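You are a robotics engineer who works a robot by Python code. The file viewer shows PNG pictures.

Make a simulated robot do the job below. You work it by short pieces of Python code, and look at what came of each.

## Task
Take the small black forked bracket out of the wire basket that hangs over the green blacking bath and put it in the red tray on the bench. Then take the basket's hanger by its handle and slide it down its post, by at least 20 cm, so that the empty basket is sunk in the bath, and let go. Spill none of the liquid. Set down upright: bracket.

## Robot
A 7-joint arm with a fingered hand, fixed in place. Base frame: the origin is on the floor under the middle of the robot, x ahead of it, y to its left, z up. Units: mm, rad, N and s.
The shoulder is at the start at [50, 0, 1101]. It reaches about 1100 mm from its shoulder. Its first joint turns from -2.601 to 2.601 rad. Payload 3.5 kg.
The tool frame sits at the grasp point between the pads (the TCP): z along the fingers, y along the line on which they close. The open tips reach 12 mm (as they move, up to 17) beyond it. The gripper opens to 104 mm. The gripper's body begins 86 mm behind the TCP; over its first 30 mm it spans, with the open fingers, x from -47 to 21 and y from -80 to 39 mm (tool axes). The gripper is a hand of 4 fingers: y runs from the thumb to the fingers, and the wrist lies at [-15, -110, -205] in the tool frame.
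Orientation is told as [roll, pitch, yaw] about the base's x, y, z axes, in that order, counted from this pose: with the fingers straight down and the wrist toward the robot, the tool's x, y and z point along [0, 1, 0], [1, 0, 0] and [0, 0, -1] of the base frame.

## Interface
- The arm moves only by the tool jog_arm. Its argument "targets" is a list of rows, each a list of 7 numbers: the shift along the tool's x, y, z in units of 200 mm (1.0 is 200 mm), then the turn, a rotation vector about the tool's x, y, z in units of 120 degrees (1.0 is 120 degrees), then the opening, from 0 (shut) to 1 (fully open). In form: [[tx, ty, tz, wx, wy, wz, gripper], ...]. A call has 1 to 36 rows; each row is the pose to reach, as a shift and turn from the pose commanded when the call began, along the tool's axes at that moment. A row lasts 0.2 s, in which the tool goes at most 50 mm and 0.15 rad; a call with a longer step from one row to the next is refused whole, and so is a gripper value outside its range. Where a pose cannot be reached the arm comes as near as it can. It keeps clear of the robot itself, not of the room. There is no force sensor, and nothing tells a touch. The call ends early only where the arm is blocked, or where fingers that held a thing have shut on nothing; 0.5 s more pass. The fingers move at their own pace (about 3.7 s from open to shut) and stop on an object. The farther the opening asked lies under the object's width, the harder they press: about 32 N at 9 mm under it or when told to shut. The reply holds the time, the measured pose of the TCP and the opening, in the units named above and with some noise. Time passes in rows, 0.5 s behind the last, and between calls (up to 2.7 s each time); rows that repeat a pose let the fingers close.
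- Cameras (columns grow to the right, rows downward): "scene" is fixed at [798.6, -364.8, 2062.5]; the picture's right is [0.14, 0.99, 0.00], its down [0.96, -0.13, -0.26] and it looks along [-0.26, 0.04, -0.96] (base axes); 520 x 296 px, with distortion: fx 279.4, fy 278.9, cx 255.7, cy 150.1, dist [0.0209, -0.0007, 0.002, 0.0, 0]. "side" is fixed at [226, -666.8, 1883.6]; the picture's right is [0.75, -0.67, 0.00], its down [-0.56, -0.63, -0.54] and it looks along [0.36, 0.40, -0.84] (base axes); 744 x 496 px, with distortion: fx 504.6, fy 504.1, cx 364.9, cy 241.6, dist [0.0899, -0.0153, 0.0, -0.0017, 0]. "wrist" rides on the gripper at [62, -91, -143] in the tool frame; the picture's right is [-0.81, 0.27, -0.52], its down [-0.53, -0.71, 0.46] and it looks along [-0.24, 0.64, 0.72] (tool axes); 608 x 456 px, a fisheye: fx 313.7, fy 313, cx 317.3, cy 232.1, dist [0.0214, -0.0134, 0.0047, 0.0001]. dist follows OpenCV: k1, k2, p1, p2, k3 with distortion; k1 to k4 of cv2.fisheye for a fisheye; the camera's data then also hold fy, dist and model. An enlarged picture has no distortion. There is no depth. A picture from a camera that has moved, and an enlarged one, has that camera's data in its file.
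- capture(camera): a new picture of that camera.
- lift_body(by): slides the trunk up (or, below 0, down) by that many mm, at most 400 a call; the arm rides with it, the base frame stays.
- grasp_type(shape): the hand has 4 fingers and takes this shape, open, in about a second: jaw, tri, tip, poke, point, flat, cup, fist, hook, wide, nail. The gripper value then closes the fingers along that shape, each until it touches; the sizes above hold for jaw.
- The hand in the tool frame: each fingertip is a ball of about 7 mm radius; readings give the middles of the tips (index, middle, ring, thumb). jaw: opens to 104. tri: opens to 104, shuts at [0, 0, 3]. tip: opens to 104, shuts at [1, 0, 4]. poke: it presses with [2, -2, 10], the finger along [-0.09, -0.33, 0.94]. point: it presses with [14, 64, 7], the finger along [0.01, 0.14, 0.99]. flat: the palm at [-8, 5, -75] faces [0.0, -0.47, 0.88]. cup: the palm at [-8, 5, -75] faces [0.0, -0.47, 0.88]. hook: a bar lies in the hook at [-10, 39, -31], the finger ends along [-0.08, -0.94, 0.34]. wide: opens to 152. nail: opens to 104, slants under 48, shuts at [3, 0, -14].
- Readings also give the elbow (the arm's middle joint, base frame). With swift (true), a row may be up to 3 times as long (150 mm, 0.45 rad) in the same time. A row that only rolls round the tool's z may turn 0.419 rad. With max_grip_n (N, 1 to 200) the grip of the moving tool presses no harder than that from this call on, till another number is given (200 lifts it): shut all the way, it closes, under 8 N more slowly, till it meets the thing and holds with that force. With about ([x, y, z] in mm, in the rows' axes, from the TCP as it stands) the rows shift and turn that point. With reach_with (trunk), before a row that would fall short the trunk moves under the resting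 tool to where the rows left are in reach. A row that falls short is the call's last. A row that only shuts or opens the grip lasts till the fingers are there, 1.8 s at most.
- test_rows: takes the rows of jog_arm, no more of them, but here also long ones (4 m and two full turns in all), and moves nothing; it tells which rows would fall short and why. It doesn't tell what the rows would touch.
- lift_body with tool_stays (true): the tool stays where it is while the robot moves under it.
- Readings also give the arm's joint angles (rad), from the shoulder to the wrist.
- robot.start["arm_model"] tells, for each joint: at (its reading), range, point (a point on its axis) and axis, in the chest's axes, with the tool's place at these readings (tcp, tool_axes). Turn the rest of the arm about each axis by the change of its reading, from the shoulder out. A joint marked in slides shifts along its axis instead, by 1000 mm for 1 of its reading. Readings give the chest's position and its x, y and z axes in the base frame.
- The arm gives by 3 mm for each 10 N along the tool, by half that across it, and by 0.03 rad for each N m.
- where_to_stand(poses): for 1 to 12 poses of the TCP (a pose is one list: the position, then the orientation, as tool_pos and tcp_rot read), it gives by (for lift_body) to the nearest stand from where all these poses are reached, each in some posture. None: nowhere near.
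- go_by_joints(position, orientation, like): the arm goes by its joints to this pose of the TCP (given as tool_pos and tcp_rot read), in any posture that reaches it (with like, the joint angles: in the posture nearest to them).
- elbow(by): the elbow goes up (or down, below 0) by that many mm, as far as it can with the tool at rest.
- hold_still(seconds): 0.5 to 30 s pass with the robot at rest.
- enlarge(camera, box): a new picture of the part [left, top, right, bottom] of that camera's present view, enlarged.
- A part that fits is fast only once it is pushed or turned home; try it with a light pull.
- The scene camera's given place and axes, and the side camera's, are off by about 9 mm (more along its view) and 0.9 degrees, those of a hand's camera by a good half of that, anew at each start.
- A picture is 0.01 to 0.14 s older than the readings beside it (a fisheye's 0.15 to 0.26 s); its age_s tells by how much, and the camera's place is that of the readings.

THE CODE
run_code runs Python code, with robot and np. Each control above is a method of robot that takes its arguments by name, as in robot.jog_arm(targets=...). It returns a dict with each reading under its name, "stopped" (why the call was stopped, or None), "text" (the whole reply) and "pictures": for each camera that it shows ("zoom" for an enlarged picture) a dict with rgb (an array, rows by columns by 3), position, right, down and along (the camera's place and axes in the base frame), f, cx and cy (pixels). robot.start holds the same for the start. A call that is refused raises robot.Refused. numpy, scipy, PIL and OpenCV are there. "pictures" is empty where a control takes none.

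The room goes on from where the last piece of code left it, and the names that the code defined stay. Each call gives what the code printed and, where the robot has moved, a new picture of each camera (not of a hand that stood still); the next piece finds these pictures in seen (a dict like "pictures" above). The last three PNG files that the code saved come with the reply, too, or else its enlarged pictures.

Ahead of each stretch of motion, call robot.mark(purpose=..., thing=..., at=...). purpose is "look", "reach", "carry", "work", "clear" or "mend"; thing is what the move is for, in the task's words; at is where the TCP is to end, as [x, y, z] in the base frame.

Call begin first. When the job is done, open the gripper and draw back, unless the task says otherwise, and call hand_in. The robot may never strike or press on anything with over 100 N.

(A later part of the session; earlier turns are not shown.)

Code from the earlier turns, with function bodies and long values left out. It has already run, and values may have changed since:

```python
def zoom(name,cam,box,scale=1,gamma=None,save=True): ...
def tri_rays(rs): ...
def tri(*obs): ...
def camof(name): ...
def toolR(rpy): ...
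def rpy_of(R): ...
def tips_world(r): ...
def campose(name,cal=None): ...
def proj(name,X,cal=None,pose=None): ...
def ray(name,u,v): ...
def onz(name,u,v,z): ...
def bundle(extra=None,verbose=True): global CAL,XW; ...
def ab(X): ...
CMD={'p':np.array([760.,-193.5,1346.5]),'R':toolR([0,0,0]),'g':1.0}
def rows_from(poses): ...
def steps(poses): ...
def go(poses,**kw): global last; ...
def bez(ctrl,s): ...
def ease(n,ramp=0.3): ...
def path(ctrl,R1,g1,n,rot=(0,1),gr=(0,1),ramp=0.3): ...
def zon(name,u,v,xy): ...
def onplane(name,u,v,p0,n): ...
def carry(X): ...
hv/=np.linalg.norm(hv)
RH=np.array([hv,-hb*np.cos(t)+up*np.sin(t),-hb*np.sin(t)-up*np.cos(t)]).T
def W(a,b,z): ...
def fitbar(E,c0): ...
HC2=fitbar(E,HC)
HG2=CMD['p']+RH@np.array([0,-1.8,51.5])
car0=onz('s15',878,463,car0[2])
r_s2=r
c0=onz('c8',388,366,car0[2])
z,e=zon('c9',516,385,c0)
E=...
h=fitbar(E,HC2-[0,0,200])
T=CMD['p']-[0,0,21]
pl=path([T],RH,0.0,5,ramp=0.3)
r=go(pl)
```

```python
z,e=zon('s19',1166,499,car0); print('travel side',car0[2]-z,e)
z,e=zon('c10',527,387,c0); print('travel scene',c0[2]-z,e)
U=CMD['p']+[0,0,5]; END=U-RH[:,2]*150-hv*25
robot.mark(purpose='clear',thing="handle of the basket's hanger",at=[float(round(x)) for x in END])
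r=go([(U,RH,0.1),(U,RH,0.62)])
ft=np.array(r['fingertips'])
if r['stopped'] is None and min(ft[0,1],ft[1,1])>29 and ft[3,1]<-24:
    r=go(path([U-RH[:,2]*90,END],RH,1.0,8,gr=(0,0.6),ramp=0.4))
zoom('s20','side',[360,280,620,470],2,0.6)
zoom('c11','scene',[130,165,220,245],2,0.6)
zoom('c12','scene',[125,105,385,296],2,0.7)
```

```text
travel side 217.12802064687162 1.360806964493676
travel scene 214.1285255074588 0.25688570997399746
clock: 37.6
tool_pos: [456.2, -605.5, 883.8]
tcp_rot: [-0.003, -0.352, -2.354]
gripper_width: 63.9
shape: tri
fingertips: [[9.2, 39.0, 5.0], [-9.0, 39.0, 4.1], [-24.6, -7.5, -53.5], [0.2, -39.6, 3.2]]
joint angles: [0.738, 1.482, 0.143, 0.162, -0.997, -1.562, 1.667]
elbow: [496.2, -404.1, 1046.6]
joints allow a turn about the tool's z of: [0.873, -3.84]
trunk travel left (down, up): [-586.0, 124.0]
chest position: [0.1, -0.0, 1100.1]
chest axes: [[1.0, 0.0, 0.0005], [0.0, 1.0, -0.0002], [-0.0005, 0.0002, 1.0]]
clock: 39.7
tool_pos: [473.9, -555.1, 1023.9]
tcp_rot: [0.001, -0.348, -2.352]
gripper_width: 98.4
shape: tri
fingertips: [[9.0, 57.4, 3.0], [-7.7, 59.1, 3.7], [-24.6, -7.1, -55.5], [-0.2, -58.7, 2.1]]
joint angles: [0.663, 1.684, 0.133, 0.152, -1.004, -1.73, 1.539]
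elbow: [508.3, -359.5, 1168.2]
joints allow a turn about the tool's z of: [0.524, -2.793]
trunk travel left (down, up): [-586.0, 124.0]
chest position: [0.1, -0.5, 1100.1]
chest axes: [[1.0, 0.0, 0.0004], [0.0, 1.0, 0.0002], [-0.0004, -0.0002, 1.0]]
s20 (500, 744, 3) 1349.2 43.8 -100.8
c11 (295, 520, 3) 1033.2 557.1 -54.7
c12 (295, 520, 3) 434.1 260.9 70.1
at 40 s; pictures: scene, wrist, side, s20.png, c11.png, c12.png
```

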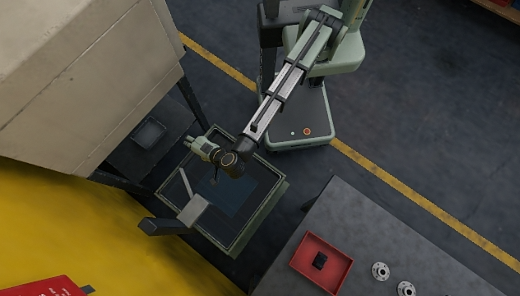

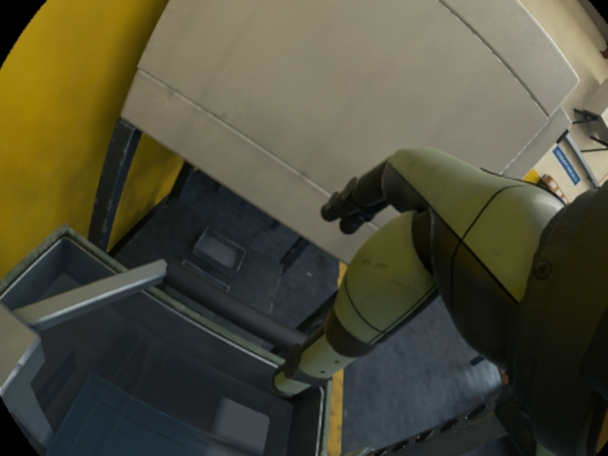

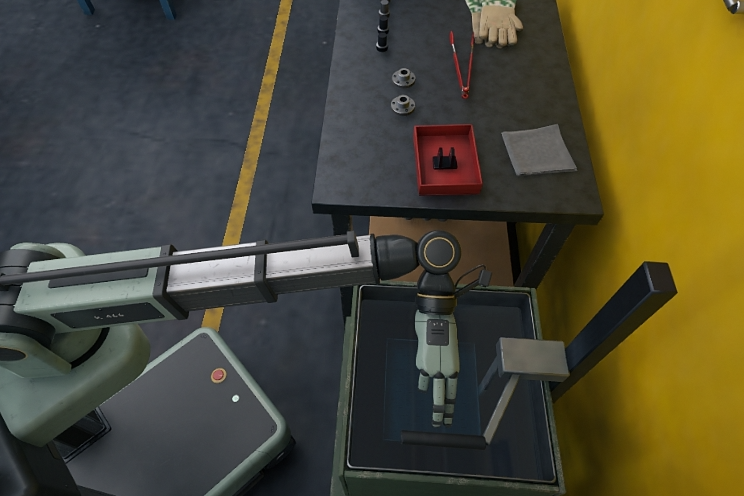

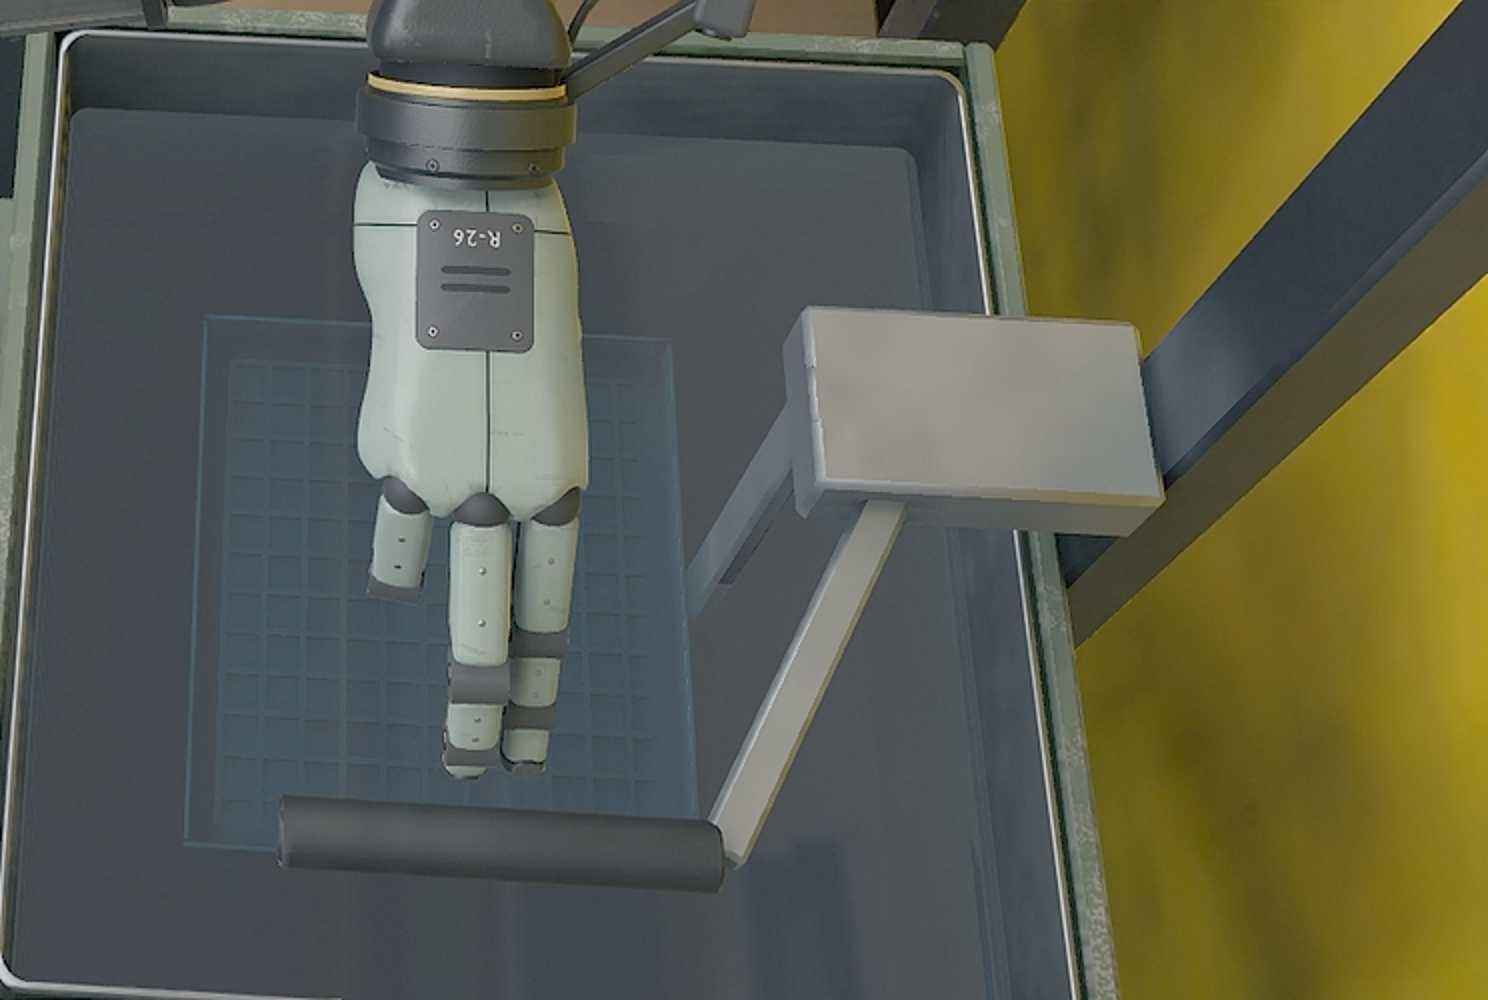

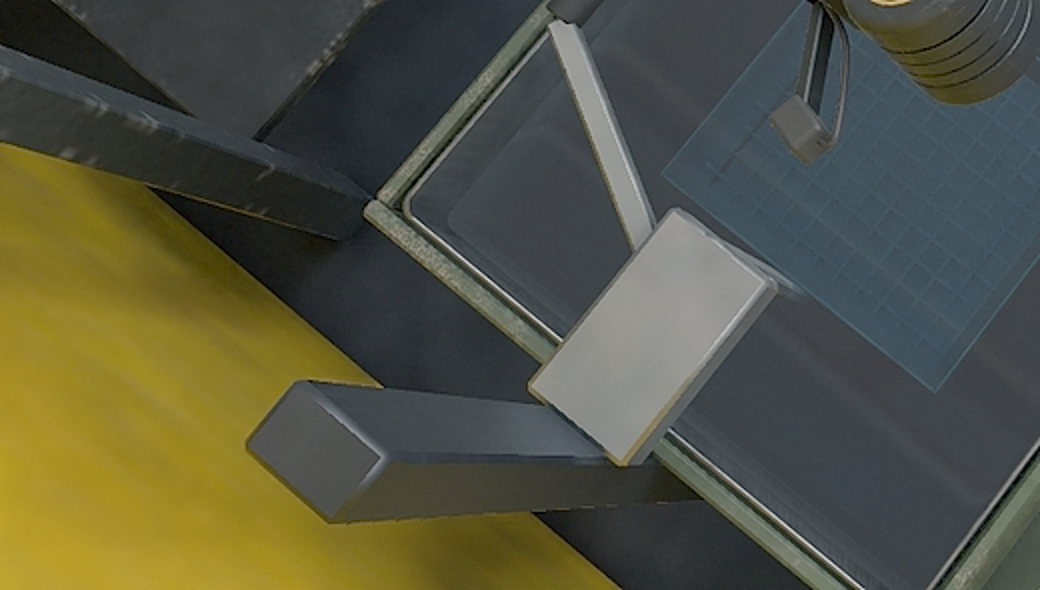

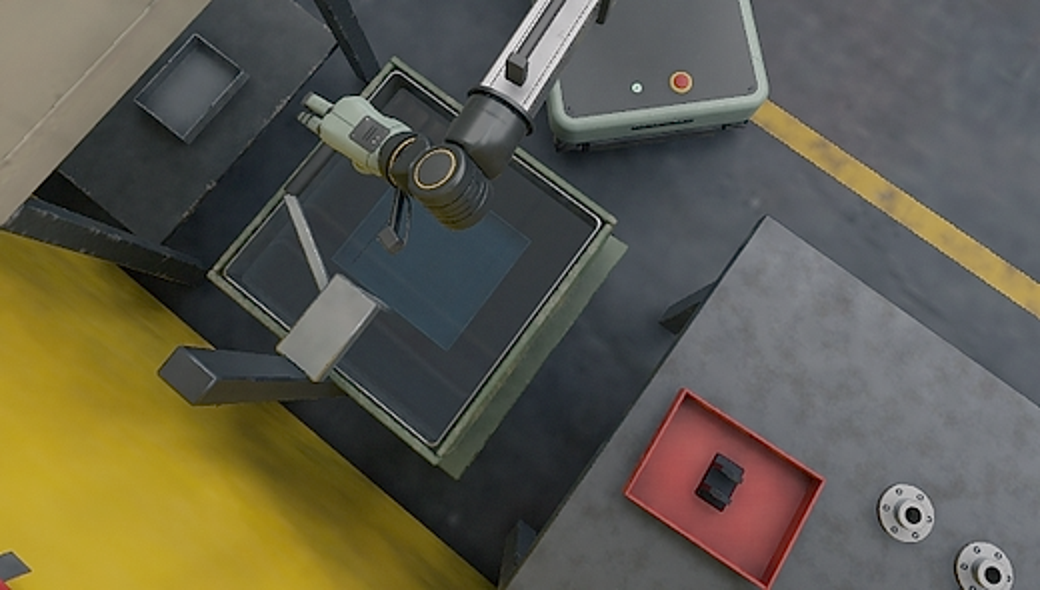

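Request:
hand_in()

```text
Handed in.
```

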